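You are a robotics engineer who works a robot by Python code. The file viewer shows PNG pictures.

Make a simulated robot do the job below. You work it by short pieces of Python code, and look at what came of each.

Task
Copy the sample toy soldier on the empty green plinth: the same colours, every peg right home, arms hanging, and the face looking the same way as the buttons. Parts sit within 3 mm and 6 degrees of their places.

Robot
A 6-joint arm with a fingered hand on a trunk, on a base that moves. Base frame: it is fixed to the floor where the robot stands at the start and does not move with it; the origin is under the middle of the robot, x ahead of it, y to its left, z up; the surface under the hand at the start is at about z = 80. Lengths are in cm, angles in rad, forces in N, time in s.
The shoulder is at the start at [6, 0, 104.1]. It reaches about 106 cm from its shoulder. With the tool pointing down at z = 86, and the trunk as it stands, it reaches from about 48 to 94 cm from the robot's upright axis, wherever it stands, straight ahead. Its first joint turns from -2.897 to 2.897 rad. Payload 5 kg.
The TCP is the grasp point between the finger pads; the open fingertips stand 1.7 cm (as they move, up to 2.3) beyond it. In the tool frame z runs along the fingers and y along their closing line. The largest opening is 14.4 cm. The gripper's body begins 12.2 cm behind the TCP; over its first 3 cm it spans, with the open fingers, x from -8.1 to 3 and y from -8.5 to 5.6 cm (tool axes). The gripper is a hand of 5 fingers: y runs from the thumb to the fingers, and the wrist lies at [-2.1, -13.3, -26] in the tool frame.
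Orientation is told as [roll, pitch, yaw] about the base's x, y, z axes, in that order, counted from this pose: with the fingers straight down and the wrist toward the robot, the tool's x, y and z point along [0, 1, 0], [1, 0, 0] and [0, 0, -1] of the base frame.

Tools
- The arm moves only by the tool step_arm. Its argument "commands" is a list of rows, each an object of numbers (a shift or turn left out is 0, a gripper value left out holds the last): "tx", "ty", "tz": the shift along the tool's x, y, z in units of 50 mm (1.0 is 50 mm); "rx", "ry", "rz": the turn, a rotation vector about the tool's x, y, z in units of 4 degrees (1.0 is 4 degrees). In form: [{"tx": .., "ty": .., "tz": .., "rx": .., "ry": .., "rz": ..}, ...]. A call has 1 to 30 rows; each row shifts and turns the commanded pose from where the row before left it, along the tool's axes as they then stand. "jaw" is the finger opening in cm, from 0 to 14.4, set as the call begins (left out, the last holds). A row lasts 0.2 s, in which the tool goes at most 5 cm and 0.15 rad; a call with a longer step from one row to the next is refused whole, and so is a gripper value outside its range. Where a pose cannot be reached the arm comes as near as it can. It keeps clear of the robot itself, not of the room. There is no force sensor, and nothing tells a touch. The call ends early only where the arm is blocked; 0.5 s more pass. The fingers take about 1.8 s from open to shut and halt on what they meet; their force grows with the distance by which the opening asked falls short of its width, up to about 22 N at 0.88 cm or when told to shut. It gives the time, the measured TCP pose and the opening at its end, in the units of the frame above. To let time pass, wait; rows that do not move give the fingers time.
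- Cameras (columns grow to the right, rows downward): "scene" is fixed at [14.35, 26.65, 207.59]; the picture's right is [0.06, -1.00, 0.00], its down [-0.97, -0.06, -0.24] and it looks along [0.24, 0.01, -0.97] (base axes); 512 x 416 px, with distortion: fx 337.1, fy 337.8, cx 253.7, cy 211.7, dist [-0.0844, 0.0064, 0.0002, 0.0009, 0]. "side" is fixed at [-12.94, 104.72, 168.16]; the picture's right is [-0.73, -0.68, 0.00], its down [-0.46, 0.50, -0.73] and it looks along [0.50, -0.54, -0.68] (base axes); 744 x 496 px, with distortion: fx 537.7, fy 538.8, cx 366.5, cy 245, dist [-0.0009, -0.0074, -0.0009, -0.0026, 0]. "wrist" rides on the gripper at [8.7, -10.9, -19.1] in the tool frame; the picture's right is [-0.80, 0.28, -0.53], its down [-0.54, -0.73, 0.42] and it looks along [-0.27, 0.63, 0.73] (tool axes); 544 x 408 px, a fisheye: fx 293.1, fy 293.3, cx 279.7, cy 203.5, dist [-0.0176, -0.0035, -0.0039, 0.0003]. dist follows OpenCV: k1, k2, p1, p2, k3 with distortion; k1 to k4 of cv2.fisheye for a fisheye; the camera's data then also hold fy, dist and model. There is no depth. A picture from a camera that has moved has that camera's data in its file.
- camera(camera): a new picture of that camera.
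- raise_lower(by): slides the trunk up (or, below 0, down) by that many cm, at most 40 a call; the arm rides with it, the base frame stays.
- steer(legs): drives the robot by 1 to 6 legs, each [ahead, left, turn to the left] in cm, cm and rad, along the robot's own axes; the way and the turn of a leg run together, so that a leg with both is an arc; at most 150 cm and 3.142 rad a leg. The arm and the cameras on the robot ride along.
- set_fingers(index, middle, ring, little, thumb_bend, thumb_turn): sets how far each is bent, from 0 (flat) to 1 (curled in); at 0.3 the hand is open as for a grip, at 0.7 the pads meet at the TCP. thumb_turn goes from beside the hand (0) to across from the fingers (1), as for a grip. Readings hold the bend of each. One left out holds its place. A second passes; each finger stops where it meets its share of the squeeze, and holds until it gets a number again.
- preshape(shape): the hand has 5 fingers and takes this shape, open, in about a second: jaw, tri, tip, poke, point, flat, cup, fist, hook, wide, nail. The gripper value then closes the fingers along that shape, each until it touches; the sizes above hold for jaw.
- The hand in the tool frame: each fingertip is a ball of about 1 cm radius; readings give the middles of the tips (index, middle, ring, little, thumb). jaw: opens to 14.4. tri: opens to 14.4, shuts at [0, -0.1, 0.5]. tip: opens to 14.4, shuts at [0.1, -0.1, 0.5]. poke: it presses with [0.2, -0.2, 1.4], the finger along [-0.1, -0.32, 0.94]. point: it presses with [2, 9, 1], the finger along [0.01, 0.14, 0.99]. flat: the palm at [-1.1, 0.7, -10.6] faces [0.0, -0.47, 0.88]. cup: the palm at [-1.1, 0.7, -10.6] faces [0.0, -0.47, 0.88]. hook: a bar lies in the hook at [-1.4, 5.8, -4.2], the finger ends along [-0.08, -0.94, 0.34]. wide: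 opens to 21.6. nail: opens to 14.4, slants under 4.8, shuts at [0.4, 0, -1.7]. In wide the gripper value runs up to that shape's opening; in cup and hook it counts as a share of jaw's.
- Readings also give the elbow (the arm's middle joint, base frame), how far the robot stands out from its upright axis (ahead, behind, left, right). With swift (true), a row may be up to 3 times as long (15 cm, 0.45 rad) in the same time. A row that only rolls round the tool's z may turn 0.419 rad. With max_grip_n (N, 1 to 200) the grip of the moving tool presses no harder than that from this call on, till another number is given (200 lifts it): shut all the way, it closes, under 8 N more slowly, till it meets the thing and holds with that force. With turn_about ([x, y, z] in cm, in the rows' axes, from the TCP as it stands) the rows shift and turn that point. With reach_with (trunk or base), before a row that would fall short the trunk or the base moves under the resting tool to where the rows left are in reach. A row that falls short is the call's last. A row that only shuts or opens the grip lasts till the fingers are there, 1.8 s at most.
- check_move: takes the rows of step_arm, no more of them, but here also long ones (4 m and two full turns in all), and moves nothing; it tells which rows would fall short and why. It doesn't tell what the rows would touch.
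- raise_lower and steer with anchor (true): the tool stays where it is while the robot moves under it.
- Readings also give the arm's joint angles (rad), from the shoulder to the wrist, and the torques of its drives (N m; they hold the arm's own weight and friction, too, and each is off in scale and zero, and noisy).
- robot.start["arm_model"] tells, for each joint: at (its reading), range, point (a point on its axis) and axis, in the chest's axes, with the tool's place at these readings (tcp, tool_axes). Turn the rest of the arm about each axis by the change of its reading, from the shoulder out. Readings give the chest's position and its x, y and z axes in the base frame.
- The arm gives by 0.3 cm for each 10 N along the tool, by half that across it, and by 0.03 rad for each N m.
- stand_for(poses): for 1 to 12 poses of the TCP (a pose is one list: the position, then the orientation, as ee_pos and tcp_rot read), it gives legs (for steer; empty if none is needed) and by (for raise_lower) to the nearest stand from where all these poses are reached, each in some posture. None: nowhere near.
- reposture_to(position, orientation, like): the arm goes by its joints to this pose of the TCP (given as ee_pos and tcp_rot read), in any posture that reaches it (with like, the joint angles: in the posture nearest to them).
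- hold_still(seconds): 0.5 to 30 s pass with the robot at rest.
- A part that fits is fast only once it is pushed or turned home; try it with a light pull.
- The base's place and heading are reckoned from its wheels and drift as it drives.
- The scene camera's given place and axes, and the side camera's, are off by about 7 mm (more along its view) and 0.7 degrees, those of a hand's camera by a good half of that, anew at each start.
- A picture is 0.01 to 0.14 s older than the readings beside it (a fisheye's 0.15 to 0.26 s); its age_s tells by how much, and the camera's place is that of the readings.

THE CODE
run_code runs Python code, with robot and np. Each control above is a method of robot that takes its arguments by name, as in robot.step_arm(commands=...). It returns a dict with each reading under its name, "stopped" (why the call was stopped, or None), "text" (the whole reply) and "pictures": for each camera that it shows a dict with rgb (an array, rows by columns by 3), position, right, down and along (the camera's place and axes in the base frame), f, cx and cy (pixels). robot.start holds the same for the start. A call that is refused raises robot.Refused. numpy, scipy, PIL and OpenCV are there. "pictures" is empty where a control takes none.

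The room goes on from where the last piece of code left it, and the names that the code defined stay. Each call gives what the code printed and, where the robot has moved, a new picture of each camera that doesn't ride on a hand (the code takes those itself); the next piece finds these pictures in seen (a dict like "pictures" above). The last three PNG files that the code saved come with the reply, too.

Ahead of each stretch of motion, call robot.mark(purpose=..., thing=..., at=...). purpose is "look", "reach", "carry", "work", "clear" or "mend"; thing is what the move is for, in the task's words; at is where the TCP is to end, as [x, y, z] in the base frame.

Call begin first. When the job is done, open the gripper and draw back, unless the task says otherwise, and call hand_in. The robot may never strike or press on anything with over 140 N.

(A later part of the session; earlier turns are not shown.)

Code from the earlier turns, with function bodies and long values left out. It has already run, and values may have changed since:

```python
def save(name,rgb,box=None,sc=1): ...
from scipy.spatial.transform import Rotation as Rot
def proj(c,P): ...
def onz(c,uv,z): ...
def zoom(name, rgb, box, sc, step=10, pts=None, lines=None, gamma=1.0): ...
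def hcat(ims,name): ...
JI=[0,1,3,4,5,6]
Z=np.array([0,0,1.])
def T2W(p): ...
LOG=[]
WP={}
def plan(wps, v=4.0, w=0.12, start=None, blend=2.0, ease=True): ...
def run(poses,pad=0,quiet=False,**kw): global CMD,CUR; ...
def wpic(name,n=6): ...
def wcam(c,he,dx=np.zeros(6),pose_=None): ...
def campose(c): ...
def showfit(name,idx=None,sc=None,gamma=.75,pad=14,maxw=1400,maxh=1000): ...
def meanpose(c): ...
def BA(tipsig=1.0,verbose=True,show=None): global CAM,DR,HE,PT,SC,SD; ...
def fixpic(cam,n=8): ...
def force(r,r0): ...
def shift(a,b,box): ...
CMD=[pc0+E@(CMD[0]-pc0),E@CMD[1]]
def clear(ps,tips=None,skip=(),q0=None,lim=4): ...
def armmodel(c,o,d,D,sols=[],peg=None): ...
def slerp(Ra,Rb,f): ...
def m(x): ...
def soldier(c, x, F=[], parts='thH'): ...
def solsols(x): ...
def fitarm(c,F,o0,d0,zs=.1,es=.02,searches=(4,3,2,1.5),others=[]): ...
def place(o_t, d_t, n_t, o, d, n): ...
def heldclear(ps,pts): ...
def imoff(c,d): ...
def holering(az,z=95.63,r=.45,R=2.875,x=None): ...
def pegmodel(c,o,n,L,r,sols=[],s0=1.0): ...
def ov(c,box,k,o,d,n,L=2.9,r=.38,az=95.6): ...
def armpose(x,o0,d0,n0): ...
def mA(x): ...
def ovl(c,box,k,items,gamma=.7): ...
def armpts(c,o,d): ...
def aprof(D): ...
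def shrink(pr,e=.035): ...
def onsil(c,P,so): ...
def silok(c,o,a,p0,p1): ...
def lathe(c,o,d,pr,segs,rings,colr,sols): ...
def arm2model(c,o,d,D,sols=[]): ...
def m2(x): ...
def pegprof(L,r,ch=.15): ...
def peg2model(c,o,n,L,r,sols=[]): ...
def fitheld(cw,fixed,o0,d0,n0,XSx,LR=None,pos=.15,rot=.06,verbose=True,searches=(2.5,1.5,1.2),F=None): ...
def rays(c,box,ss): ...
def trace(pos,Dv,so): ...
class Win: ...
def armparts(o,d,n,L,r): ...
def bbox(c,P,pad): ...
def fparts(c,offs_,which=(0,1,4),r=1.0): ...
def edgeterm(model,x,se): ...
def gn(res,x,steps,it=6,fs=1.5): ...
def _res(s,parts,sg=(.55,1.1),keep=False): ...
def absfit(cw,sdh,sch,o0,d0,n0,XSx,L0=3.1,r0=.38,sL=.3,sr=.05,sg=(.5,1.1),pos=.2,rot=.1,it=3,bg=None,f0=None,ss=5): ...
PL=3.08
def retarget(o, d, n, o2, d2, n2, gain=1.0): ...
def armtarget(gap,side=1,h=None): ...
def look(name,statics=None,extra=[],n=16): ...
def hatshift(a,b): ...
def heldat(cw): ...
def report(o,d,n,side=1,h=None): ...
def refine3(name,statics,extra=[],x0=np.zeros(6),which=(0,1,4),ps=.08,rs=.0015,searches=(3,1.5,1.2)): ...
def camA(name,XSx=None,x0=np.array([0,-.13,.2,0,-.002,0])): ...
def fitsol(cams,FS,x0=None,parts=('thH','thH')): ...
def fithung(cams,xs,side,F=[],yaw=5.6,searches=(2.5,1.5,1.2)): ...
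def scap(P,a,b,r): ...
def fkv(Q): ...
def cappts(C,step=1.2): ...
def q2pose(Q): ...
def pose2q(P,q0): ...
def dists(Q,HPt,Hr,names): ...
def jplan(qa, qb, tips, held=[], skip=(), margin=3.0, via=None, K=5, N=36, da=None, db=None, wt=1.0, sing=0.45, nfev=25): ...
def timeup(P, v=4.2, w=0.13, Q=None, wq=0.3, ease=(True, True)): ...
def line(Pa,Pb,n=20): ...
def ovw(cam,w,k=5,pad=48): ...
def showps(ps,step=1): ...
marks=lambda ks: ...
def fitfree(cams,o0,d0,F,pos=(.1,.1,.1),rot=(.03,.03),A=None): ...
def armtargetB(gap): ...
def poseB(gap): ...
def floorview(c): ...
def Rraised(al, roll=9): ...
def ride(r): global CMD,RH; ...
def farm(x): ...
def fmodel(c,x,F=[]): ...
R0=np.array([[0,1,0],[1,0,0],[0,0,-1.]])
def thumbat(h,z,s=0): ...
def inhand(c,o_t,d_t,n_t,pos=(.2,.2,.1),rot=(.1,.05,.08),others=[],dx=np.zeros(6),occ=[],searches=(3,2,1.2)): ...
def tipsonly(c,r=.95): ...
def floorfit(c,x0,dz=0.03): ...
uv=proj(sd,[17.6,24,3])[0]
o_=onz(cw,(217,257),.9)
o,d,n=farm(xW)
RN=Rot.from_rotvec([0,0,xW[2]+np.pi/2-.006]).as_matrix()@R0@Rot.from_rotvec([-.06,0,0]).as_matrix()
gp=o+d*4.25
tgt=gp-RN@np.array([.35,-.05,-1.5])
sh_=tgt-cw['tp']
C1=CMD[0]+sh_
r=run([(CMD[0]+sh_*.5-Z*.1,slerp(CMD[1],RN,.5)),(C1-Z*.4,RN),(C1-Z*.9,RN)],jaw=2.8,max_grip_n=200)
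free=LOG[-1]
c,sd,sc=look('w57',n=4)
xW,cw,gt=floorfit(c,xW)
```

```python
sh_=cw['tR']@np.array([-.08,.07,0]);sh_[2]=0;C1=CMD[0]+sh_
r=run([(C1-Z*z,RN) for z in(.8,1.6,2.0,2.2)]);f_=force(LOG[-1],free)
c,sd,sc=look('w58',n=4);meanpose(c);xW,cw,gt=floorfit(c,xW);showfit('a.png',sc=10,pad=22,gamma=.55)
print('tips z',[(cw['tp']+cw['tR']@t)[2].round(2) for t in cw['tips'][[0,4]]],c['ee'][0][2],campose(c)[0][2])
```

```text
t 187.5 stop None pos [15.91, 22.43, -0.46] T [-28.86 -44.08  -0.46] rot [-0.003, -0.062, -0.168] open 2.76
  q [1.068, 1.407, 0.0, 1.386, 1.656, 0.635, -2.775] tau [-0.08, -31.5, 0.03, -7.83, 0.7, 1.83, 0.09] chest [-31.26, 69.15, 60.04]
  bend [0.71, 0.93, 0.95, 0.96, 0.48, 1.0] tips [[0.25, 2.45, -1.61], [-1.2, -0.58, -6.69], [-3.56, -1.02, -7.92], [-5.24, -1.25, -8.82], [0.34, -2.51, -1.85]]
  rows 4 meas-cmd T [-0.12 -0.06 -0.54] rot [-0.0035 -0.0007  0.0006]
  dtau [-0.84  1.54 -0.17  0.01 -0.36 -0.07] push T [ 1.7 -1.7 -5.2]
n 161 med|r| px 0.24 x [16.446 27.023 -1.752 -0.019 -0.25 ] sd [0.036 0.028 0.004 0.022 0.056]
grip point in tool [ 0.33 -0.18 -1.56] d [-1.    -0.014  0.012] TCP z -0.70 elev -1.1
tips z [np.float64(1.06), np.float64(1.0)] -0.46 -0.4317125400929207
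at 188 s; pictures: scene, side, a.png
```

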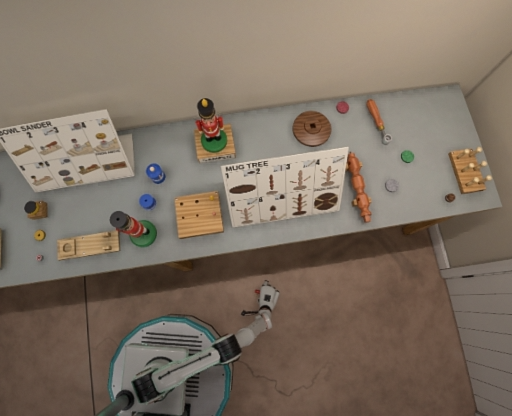

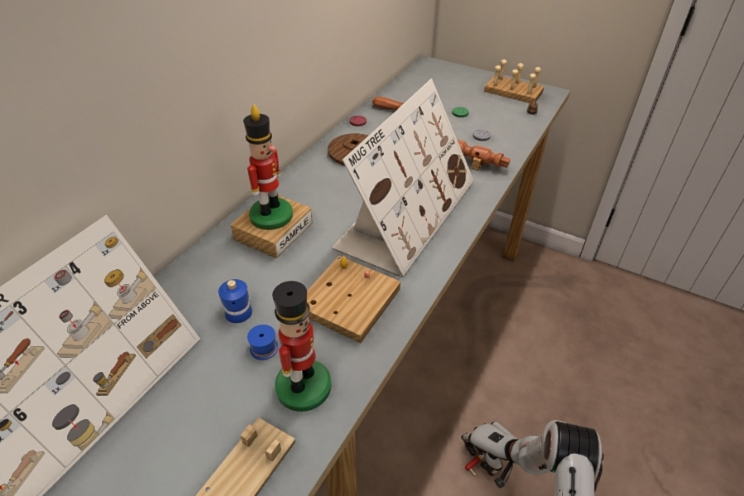

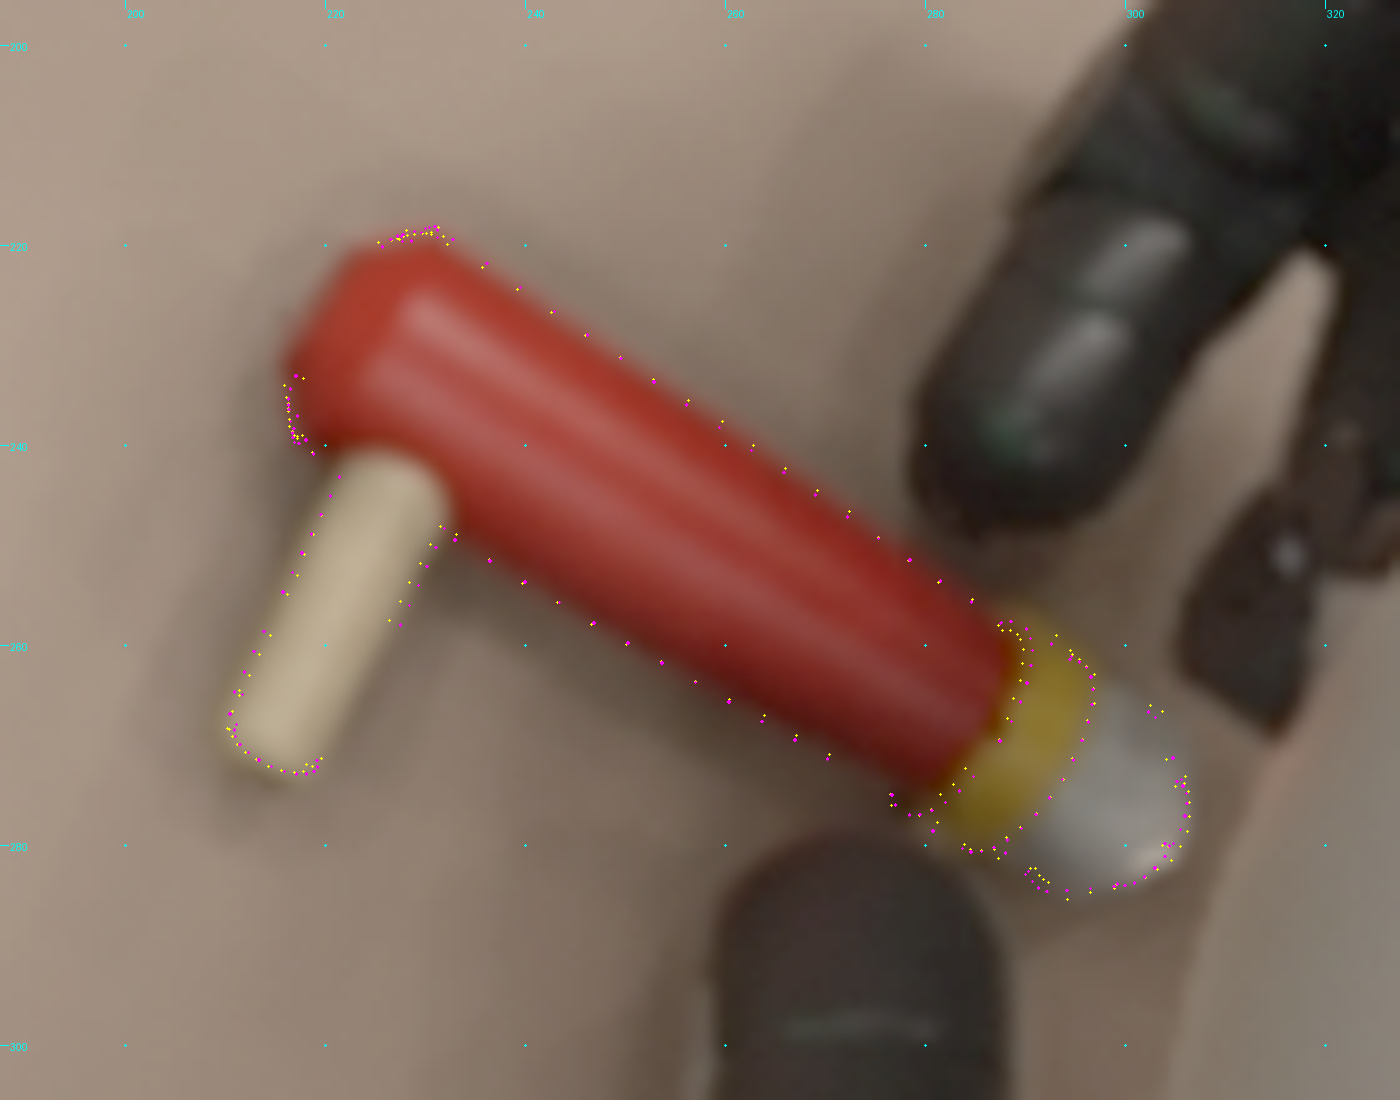

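```python
r=run([tuple(CMD)],pad=1,jaw=0,max_grip_n=12);force(LOG[-1],free)
c,sd,sc=look('w59',n=4);meanpose(c)
IH59=inhand(c,np.array([4.62,-.1,-1.5]),np.array([-1,-.013,.015]),np.array([.013,-1,-.04]),searches=(4,2,1.2));showfit('a.png',sc=10,pad=22,gamma=.5)
```

```text
t 189.4 stop None pos [15.95, 22.43, -0.6] T [-28.82 -44.09  -0.6 ] rot [-0.003, -0.062, -0.168] open 1.09
  q [1.066, 1.408, 0.0, 1.386, 1.66, 0.637, -2.779] tau [0.86, -32.88, 0.12, -7.91, 0.7, 1.96, 0.15] chest [-31.25, 69.15, 60.03]
  bend [0.74, 0.99, 1.0, 1.0, 0.5, 1.0] tips [[0.37, 1.4, -1.59], [-1.24, -0.48, -8.05], [-3.47, -0.93, -8.89], [-5.1, -1.04, -9.66], [0.33, -1.9, -1.72]]
  rows 2 meas-cmd T [-0.08 -0.07 -0.68] rot [-0.0035 -0.0007  0.0006]
  dtau [ 0.1   0.16 -0.25  0.01 -0.23 -0.01] push T [-0.2 -0.6 -1. ]
n 146 med|r| px 0.22 x [-0.07  -0.202  0.125  0.213 -0.061 -0.017] sd [0.03  0.049 0.084 0.024 0.009 0.005]
in hand: o [ 4.55  -0.302 -1.375] d [-0.999  0.008 -0.047] n [ 0.005 -0.969 -0.25 ] tip [ 4.565 -3.287 -2.145] at thumb [ 0.155 -0.267 -1.582]
at 189 s; pictures: scene, side, a.png
```

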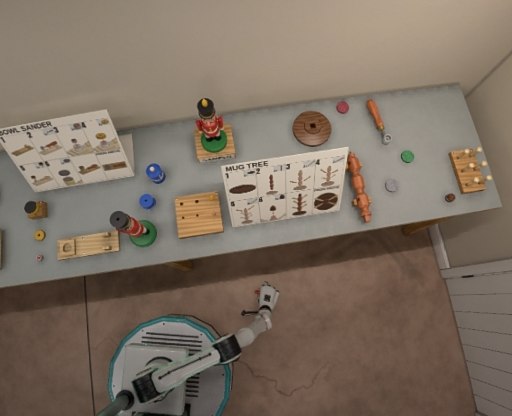

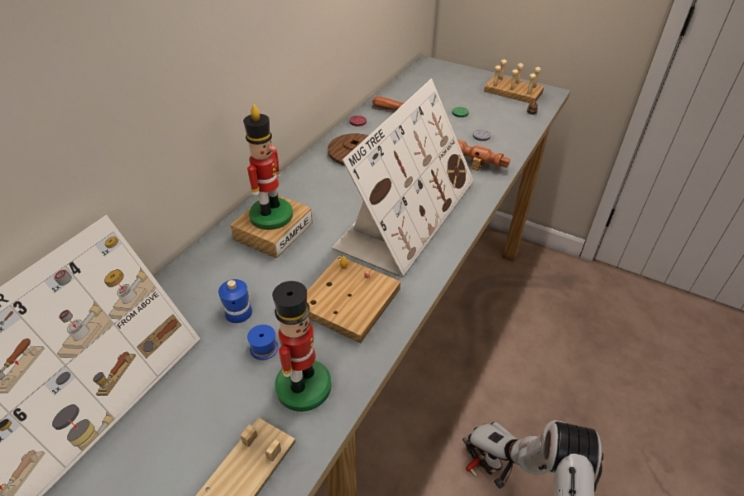

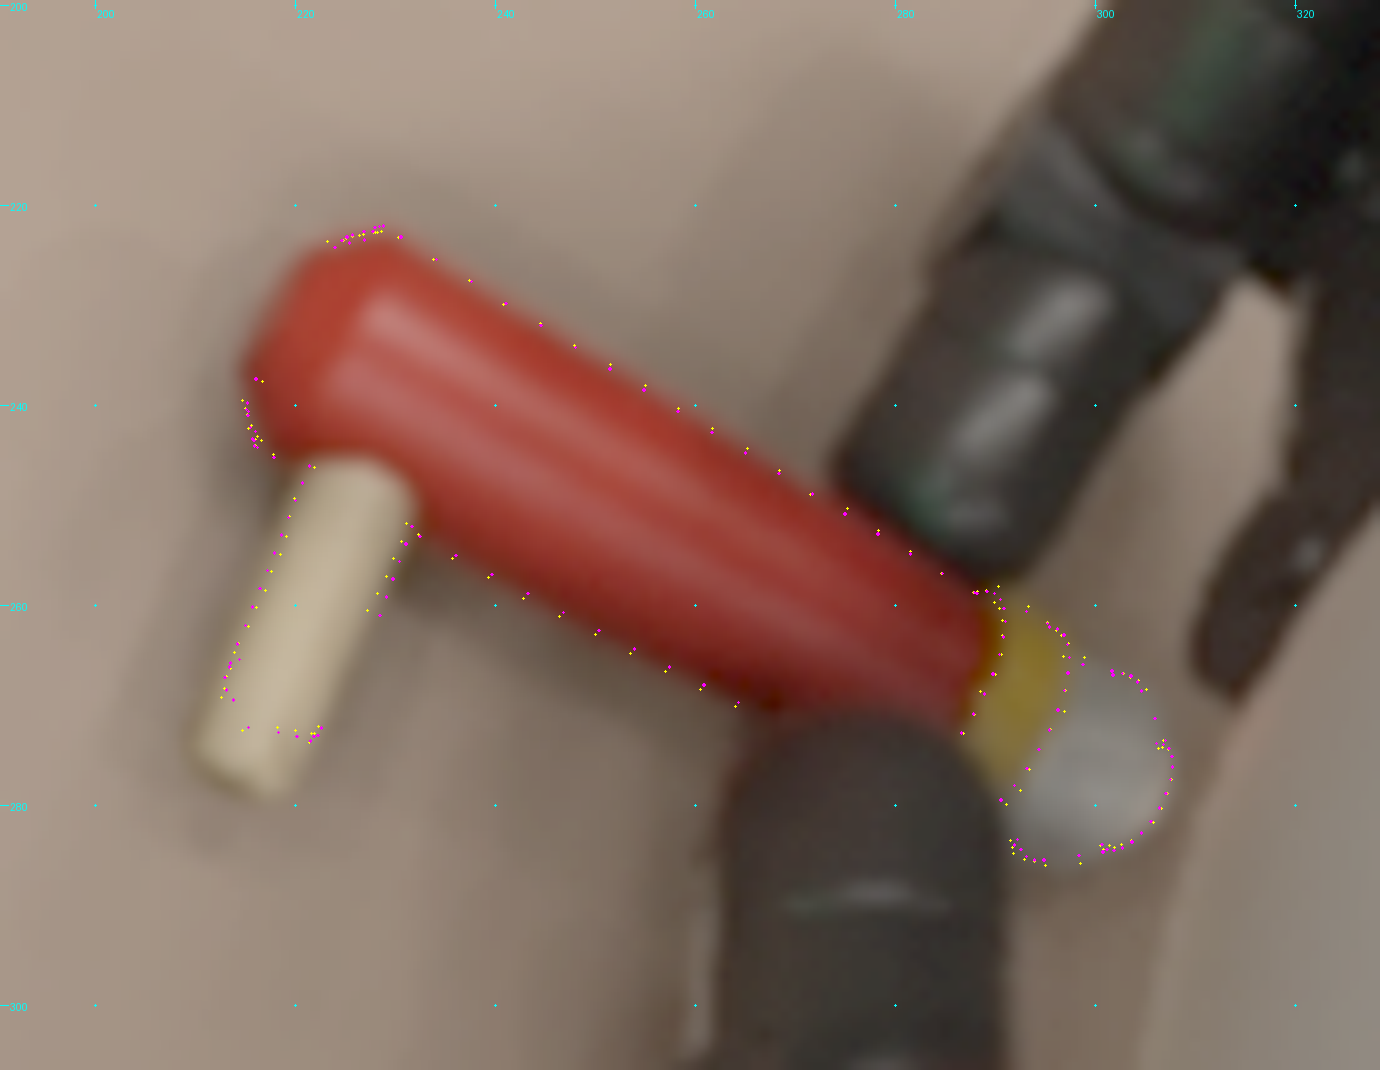

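```python
IH59=inhand(WP['w59'],np.array([4.55,-.3,-1.45]),np.array([-1,0,0]),np.array([0,-1,.08]),searches=(4,2,1.2))
robot.mark(purpose='carry',thing='second arm',at=[float(x) for x in T2W([-3.9,-4,94.3]).round(1)])
r=run([(CMD[0]+Z*z,RN) for z in(.25,.7,1.5,2.3,3.1)])
c,sd,sc=look('w60',n=16);meanpose(c)
hcat([zoom(None,WP[k]['rgb'],(195,200,325,310),5,step=20,gamma=.55) for k in('w59','w60')],'a.png')
uv=proj(sd,[17.6,24,3])[0];zoom('b.png',sd['rgb'],(int(uv[0])-25,int(uv[1])-25,int(uv[0])+35,int(uv[1])+30),15,step=10,gamma=.7)
```

```text
n 147 med|r| px 0.18 x [-0.003 -0.032  0.025  0.088 -0.035 -0.014] sd [0.028 0.044 0.077 0.024 0.009 0.005]
in hand: o [ 4.547 -0.332 -1.425] d [-0.999  0.016 -0.035] n [-0.015 -1.003 -0.009] tip [ 4.5   -3.422 -1.452] at thumb [ 0.15  -0.264 -1.577]
t 190.8 stop None pos [15.95, 22.48, 2.46] T [-28.81 -44.04   2.46] rot [-0.002, -0.065, -0.169] open 1.09
  q [1.066, 1.325, 0.0, 1.463, 1.651, 0.634, -2.768] tau [0.95, -32.5, 0.07, -8.41, 0.64, 2.05, 0.2] chest [-31.26, 69.15, 60.03]
  bend [0.74, 1.0, 1.0, 1.0, 0.5, 1.0] tips [[0.37, 1.4, -1.59], [-1.17, -0.41, -8.09], [-3.56, -0.79, -9.14], [-5.19, -0.91, -9.89], [0.33, -1.9, -1.72]]
  rows 5 meas-cmd T [-0.07 -0.02 -0.72] rot [-0.0037 -0.0039 -0.0004]
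at 191 s; pictures: scene, side, a.png, b.png
```

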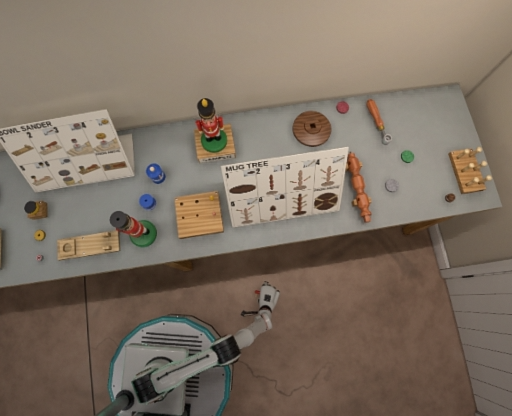

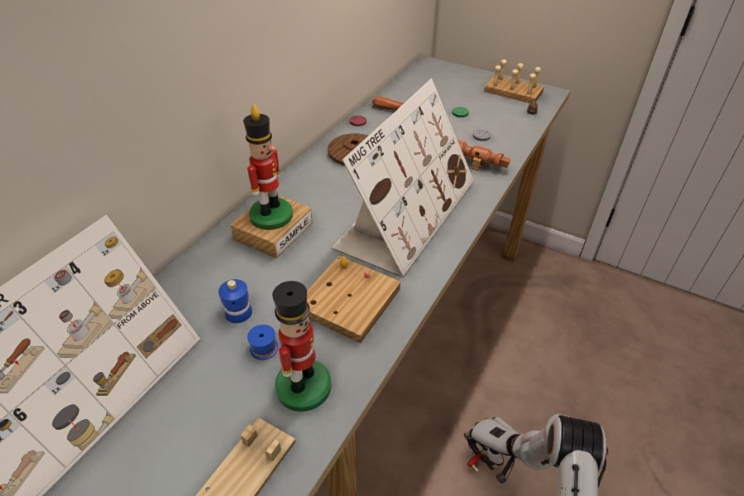

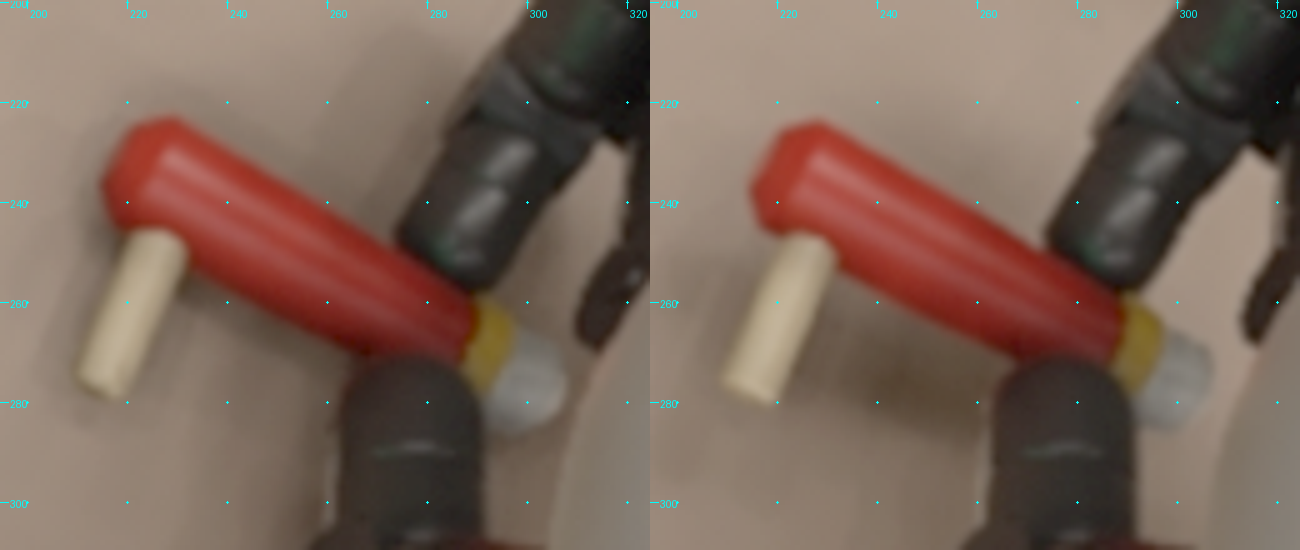

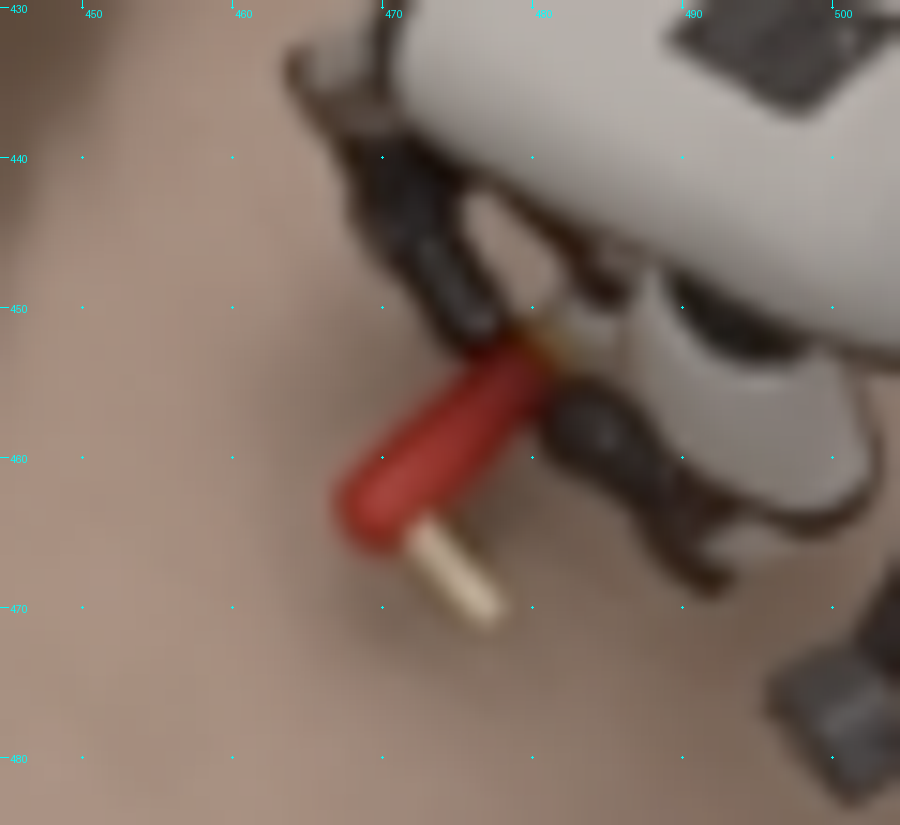

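```python
IH60=inhand(WP['w60'],*IH59)
ps=plan([(np.r_[CMD[0][:2],54.],RN)],v=4.5);Qs=clear(ps,lim=8);print(Qs[-1][JI].round(2))
r=run(ps)
c=wpic('w61');meanpose(c);IH61=inhand(c,*IH60);showfit('a.png',sc=10,pad=22,gamma=.6)
```

```text
n 153 med|r| px 0.24 x [-0.01  -0.04   0.028 -0.017  0.001 -0.015] sd [0.026 0.042 0.079 0.023 0.011 0.005]
in hand: o [ 4.538 -0.372 -1.396] d [-0.999  0.03  -0.034] n [-0.03  -1.003  0.009] tip [ 4.444 -3.46  -1.37 ] at thumb [ 0.142 -0.24  -1.544]
end q [ 1.06  0.3   1.7   0.52  0.94 -1.58] max step [0.01 0.11 0.08 0.12 0.07 0.13] min|q6| 0.61 err 0.0000 
  clear: {}
[ 1.06  0.3   1.7   0.52  0.94 -1.58]
t 194.0 stop None pos [15.62, 22.54, 53.23] T [-29.12 -43.91  53.23] rot [-0.002, -0.065, -0.167] open 0.84
  q [1.07, 0.302, 0.0, 1.716, 0.539, 0.93, -1.613] tau [0.98, -26.14, -0.02, -15.21, 1.74, 0.23, 0.17] chest [-31.27, 69.17, 60.03]
  bend [0.74, 1.0, 1.0, 1.0, 0.51, 1.0] tips [[0.51, 1.44, -1.54], [-1.2, -0.29, -8.26], [-3.59, -0.61, -9.38], [-5.28, -0.72, -10.0], [0.36, -1.76, -1.77]]
  rows 13 meas-cmd T [-0.38  0.11 -0.77] rot [-0.0037 -0.0039  0.0016]
n 148 med|r| px 0.22 x [-0.019  0.096 -0.006  0.009 -0.001  0.017] sd [0.028 0.043 0.08  0.021 0.01  0.005]
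in hand: o [ 4.519 -0.276 -1.402] d [-0.999  0.013 -0.034] n [-0.013 -1.003 -0.   ] tip [ 4.478 -3.366 -1.403] at thumb [ 0.122 -0.218 -1.554]
at 194 s; pictures: scene, side, a.png
```

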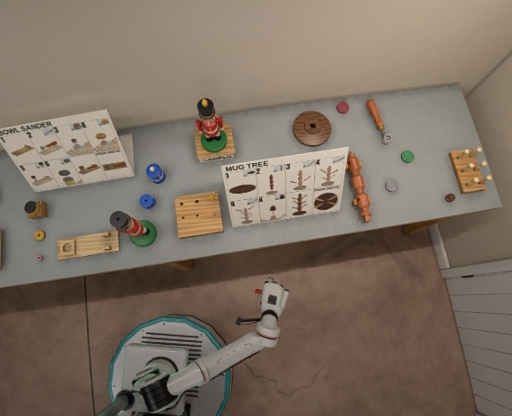

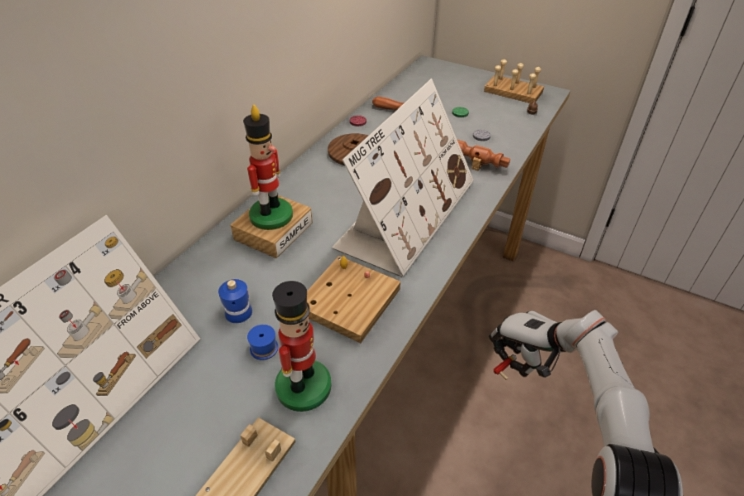

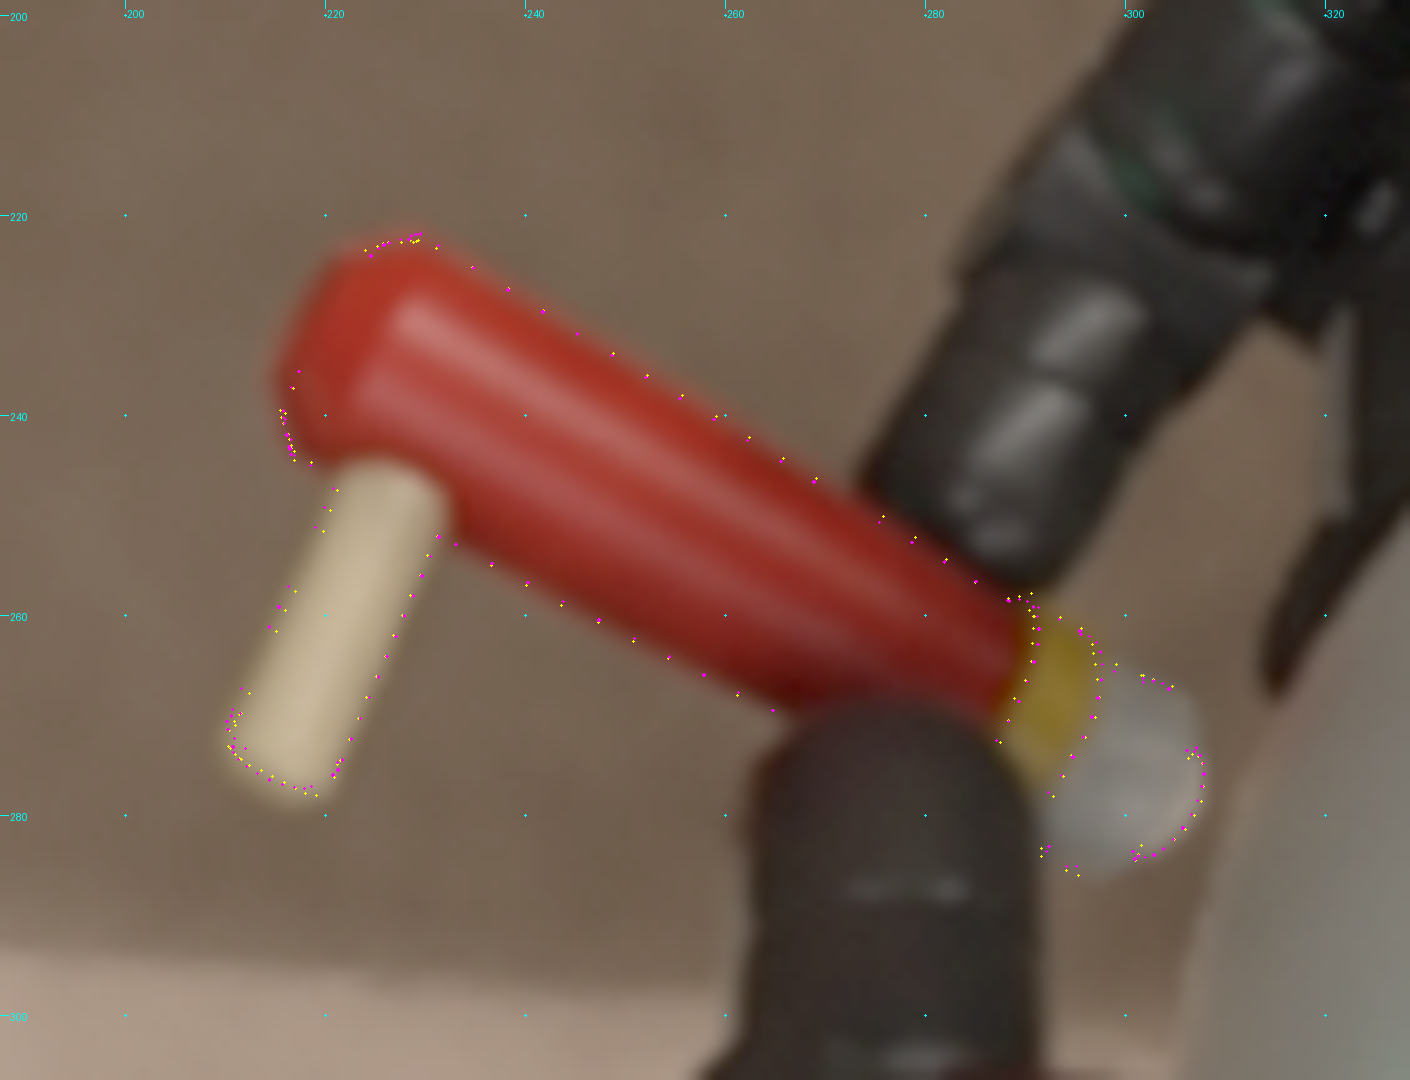

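```python
c=wpic('w61b');sd=fixpic('side',24);sc=fixpic('scene',24)
hcat([zoom(None,WP[k]['rgb'],(258,228,312,296),8,step=10,gamma=.5) for k in('w59','w60','w61b')],'a.png')
uv=proj(sd,CMD[0]+Z*1)[0];zoom('b.png',sd['rgb'],(int(uv[0])-30,int(uv[1])-30,int(uv[0])+40,int(uv[1])+25),15,step=10,gamma=.6)
for a,b in(('w59','w60'),('w60','w61'),('w61','w61b')):
    print(a,b,'thumb',shift(WP[a]['rgb'],WP[b]['rgb'],(266,264,290,296)),'index',shift(WP[a]['rgb'],WP[b]['rgb'],(280,226,302,248)),'cuff',shift(WP[a]['rgb'],WP[b]['rgb'],(286,259,304,274)),'peg root',shift(WP[a]['rgb'],WP[b]['rgb'],(220,228,240,250)))
```

```text
w59 w60 thumb (array([0.28, 0.13], dtype=float32), 0.917) index (array([ 0.64, -0.2 ], dtype=float32), 0.892) cuff (array([-1.86,  6.66], dtype=float32), 0.793) peg root (array([-0.32,  0.84], dtype=float32), 0.98)
w60 w61 thumb (array([ 0.2 , -1.74], dtype=float32), 0.869) index (array([-0.59,  0.04], dtype=float32), 0.889) cuff (array([-5.98, -7.82], dtype=float32), 0.892) peg root (array([ 0.37, -1.42], dtype=float32), 0.898)
w61 w61b thumb (array([-0.01,  0.01], dtype=float32), 0.993) index (array([ 0., -0.], dtype=float32), 0.999) cuff (array([-0.01, -0.01], dtype=float32), 0.999) peg root (array([-0.03, -0.  ], dtype=float32), 0.999)
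at 194 s; pictures: a.png, b.png
```

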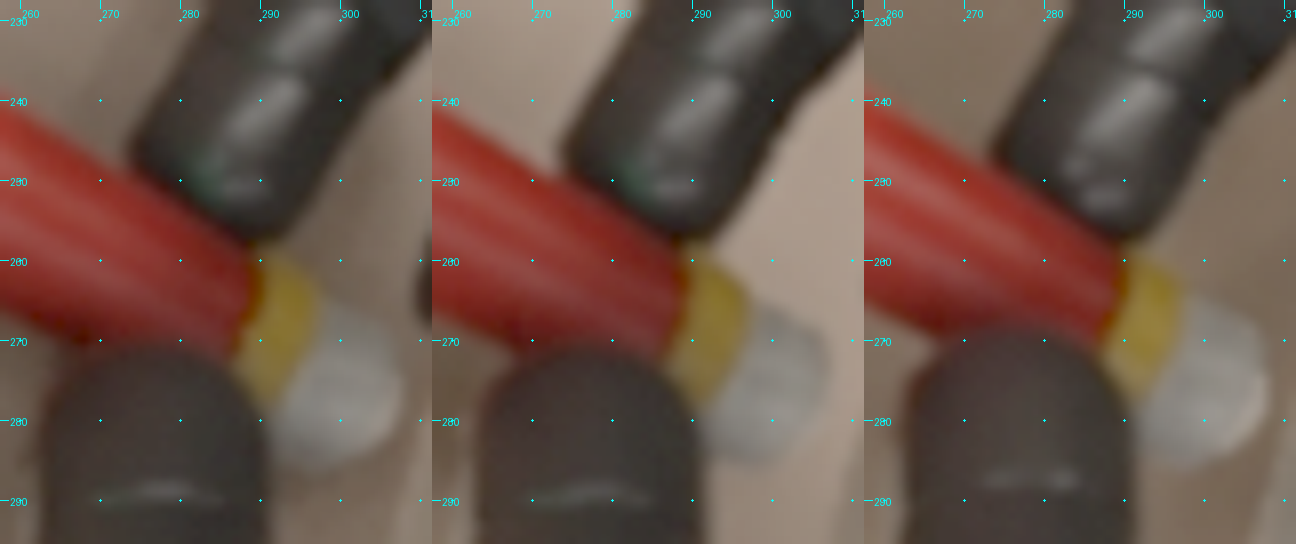

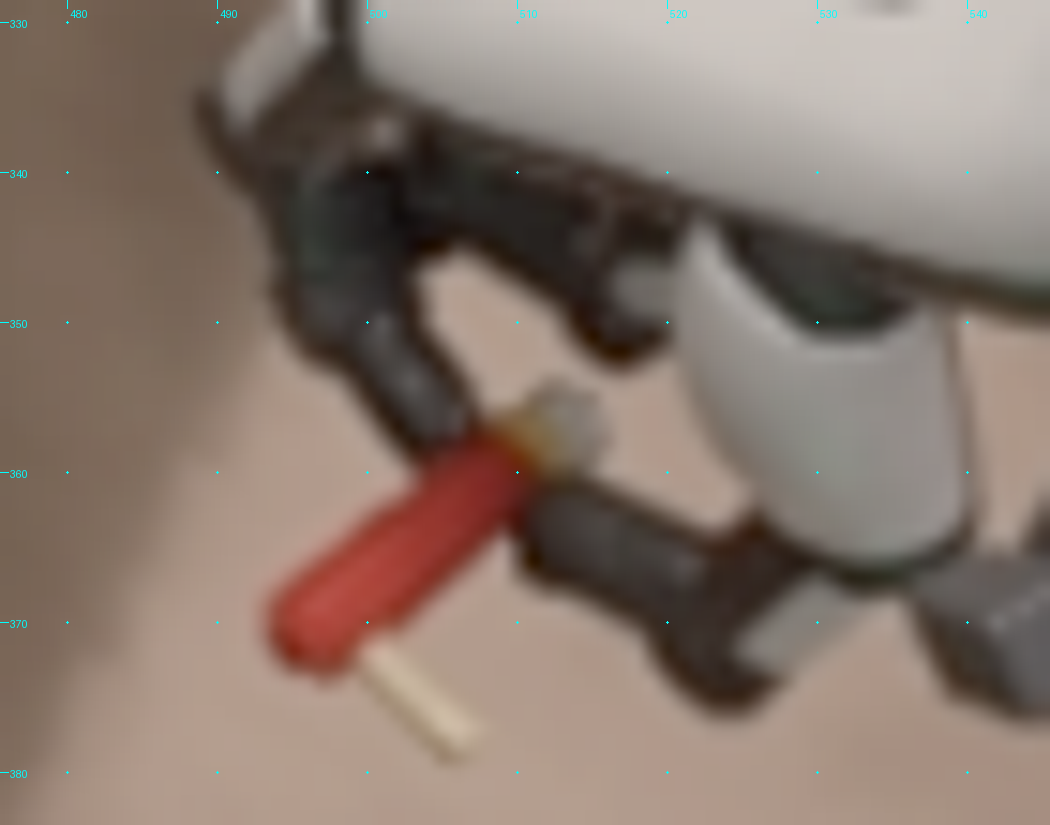

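```python
r=robot.raise_lower(by=16);ride(r)
c=wpic('w62');meanpose(c);IH62=inhand(c,*IH61)
hcat([zoom(None,WP[k]['rgb'],(205,215,315,296),6,step=10,gamma=.5) for k in('w61b','w62')],'a.png')
a,b='w61b','w62';print('thumb',shift(WP[a]['rgb'],WP[b]['rgb'],(266,264,290,296)),'index',shift(WP[a]['rgb'],WP[b]['rgb'],(280,226,302,248)),'peg root',shift(WP[a]['rgb'],WP[b]['rgb'],(220,228,240,250)))
```

```text
t 196.6 stop None pos [15.64, 22.48, 69.2] T [-29.11 -43.97  69.2 ] rot [-0.003, -0.063, -0.169] open 0.82
  q [1.07, 0.3, 0.0, 1.71, 0.532, 0.937, -1.607] tau [0.75, -26.23, -0.03, -15.43, 1.61, 0.22, 0.24] chest [-31.35, 69.16, 75.67]
  bend [0.74, 1.0, 1.0, 1.0, 0.51, 1.0] tips [[0.51, 1.44, -1.54], [-1.28, -0.43, -8.23], [-3.64, -0.6, -9.22], [-5.14, -0.83, -9.94], [0.36, -1.76, -1.77]]
  robot [-31.48, 69.55, 0.014] meas-cmd [-0.29 -0.03 -0.44] [-0.0035 -0.0026 -0.0004]
n 152 med|r| px 0.22 x [ 0.077 -0.129 -0.12  -0.027  0.026 -0.017] sd [0.028 0.044 0.084 0.023 0.01  0.004]
in hand: o [ 4.596 -0.405 -1.522] d [-1.     0.03  -0.009] n [-0.03  -1.002  0.027] tip [ 4.504 -3.492 -1.437] at thumb [ 0.198 -0.275 -1.563]
thumb (array([-0.46,  0.2 ], dtype=float32), 0.823) index (array([-1.18, -0.46], dtype=float32), 0.978) peg root (array([-0.77,  0.07], dtype=float32), 0.99)
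at 197 s; pictures: scene, side, a.png
```

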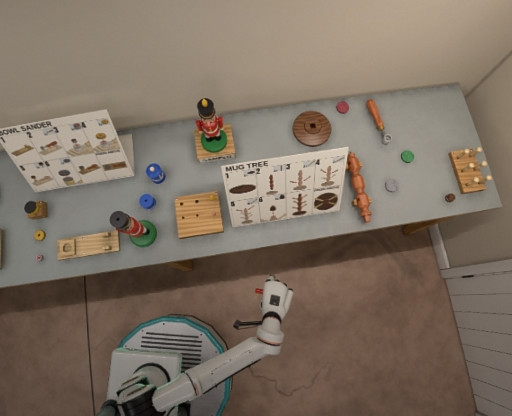

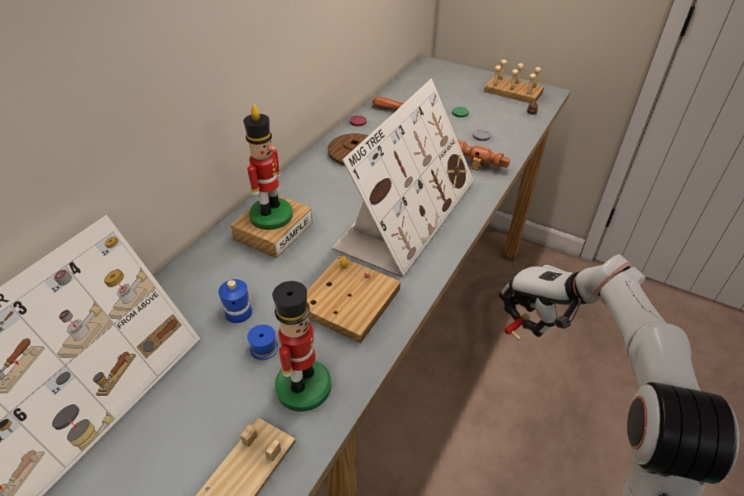

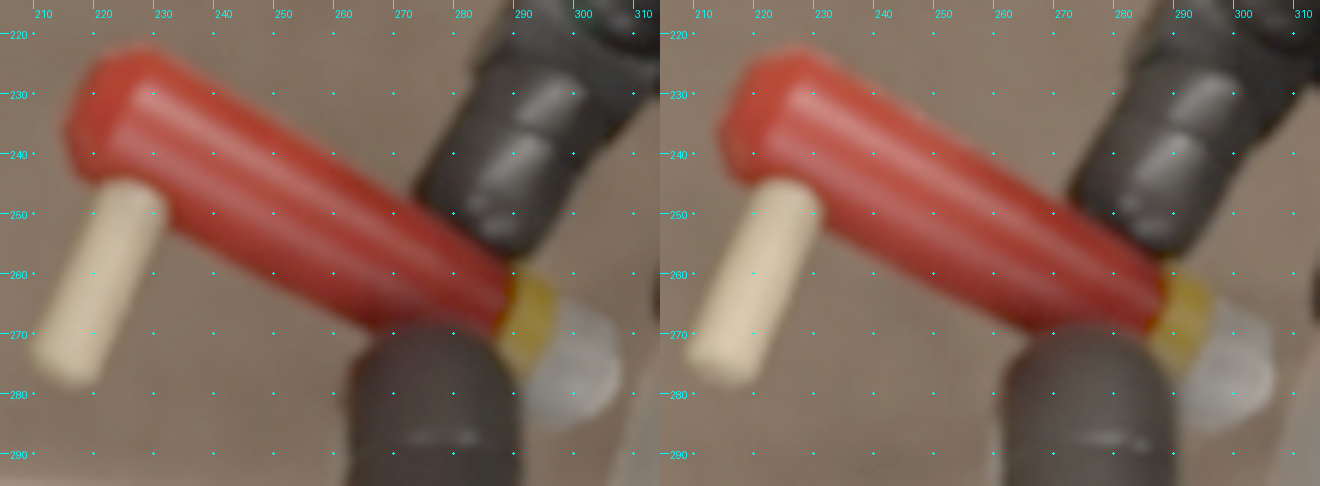

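```python
r=robot.raise_lower(by=20.5);ride(r)
c,sd,sc=look('w63',n=24);meanpose(c);IH63=inhand(c,*IH62)
cw=wcam(c,HE);uv=proj(sd,cw['tp']+Z*3)[0]
pts=[cw['tp']+cw['tR']@np.array(t) for t in(c['tips'][0],c['tips'][4],IH63[0],IH63[0]+IH63[2]*PL)]
zoom('a.png',sd['rgb'],(int(uv[0])-40,int(uv[1])-45,int(uv[0])+65,int(uv[1])+35),11,step=10,gamma=.6,pts=proj(sd,pts))
save('b.png',(255*(c['rgb']/255.)**.7).astype(np.uint8),sc=2)
uv=proj(sc,cw['tp']+Z*3)[0];zoom('c.png',sc['rgb'],(int(uv[0])-35,int(uv[1])-30,int(uv[0])+35,int(uv[1])+35),13,step=10,gamma=.7,pts=proj(sc,pts))
```

```text
t 199.6 stop None pos [15.78, 22.35, 89.64] T [-29.   -44.13  89.64] rot [-0.003, -0.063, -0.169] open 0.92
  q [1.07, 0.3, 0.0, 1.707, 0.529, 0.941, -1.604] tau [0.78, -26.4, 0.1, -15.53, 1.67, 0.2, 0.24] chest [-31.25, 69.07, 96.19]
  bend [0.74, 1.0, 1.0, 1.0, 0.51, 1.0] tips [[0.53, 1.24, -1.54], [-1.28, -0.43, -8.23], [-3.64, -0.6, -9.22], [-5.14, -0.83, -9.94], [0.36, -1.76, -1.77]]
  robot [-31.48, 69.55, 0.014] meas-cmd [-0.25 -0.07 -0.52] [-0.0035 -0.0025 -0.0004]
n 158 med|r| px 0.23 x [ 0.108 -0.215 -0.367 -0.016  0.035 -0.018] sd [0.025 0.04  0.076 0.021 0.009 0.004]
in hand: o [ 4.704 -0.62  -1.889] d [-0.999  0.047  0.025] n [-0.046 -1.001  0.045] tip [ 4.562 -3.704 -1.751] at thumb [ 0.311 -0.413 -1.777]
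at 200 s; pictures: scene, side, a.png, b.png, c.png
```

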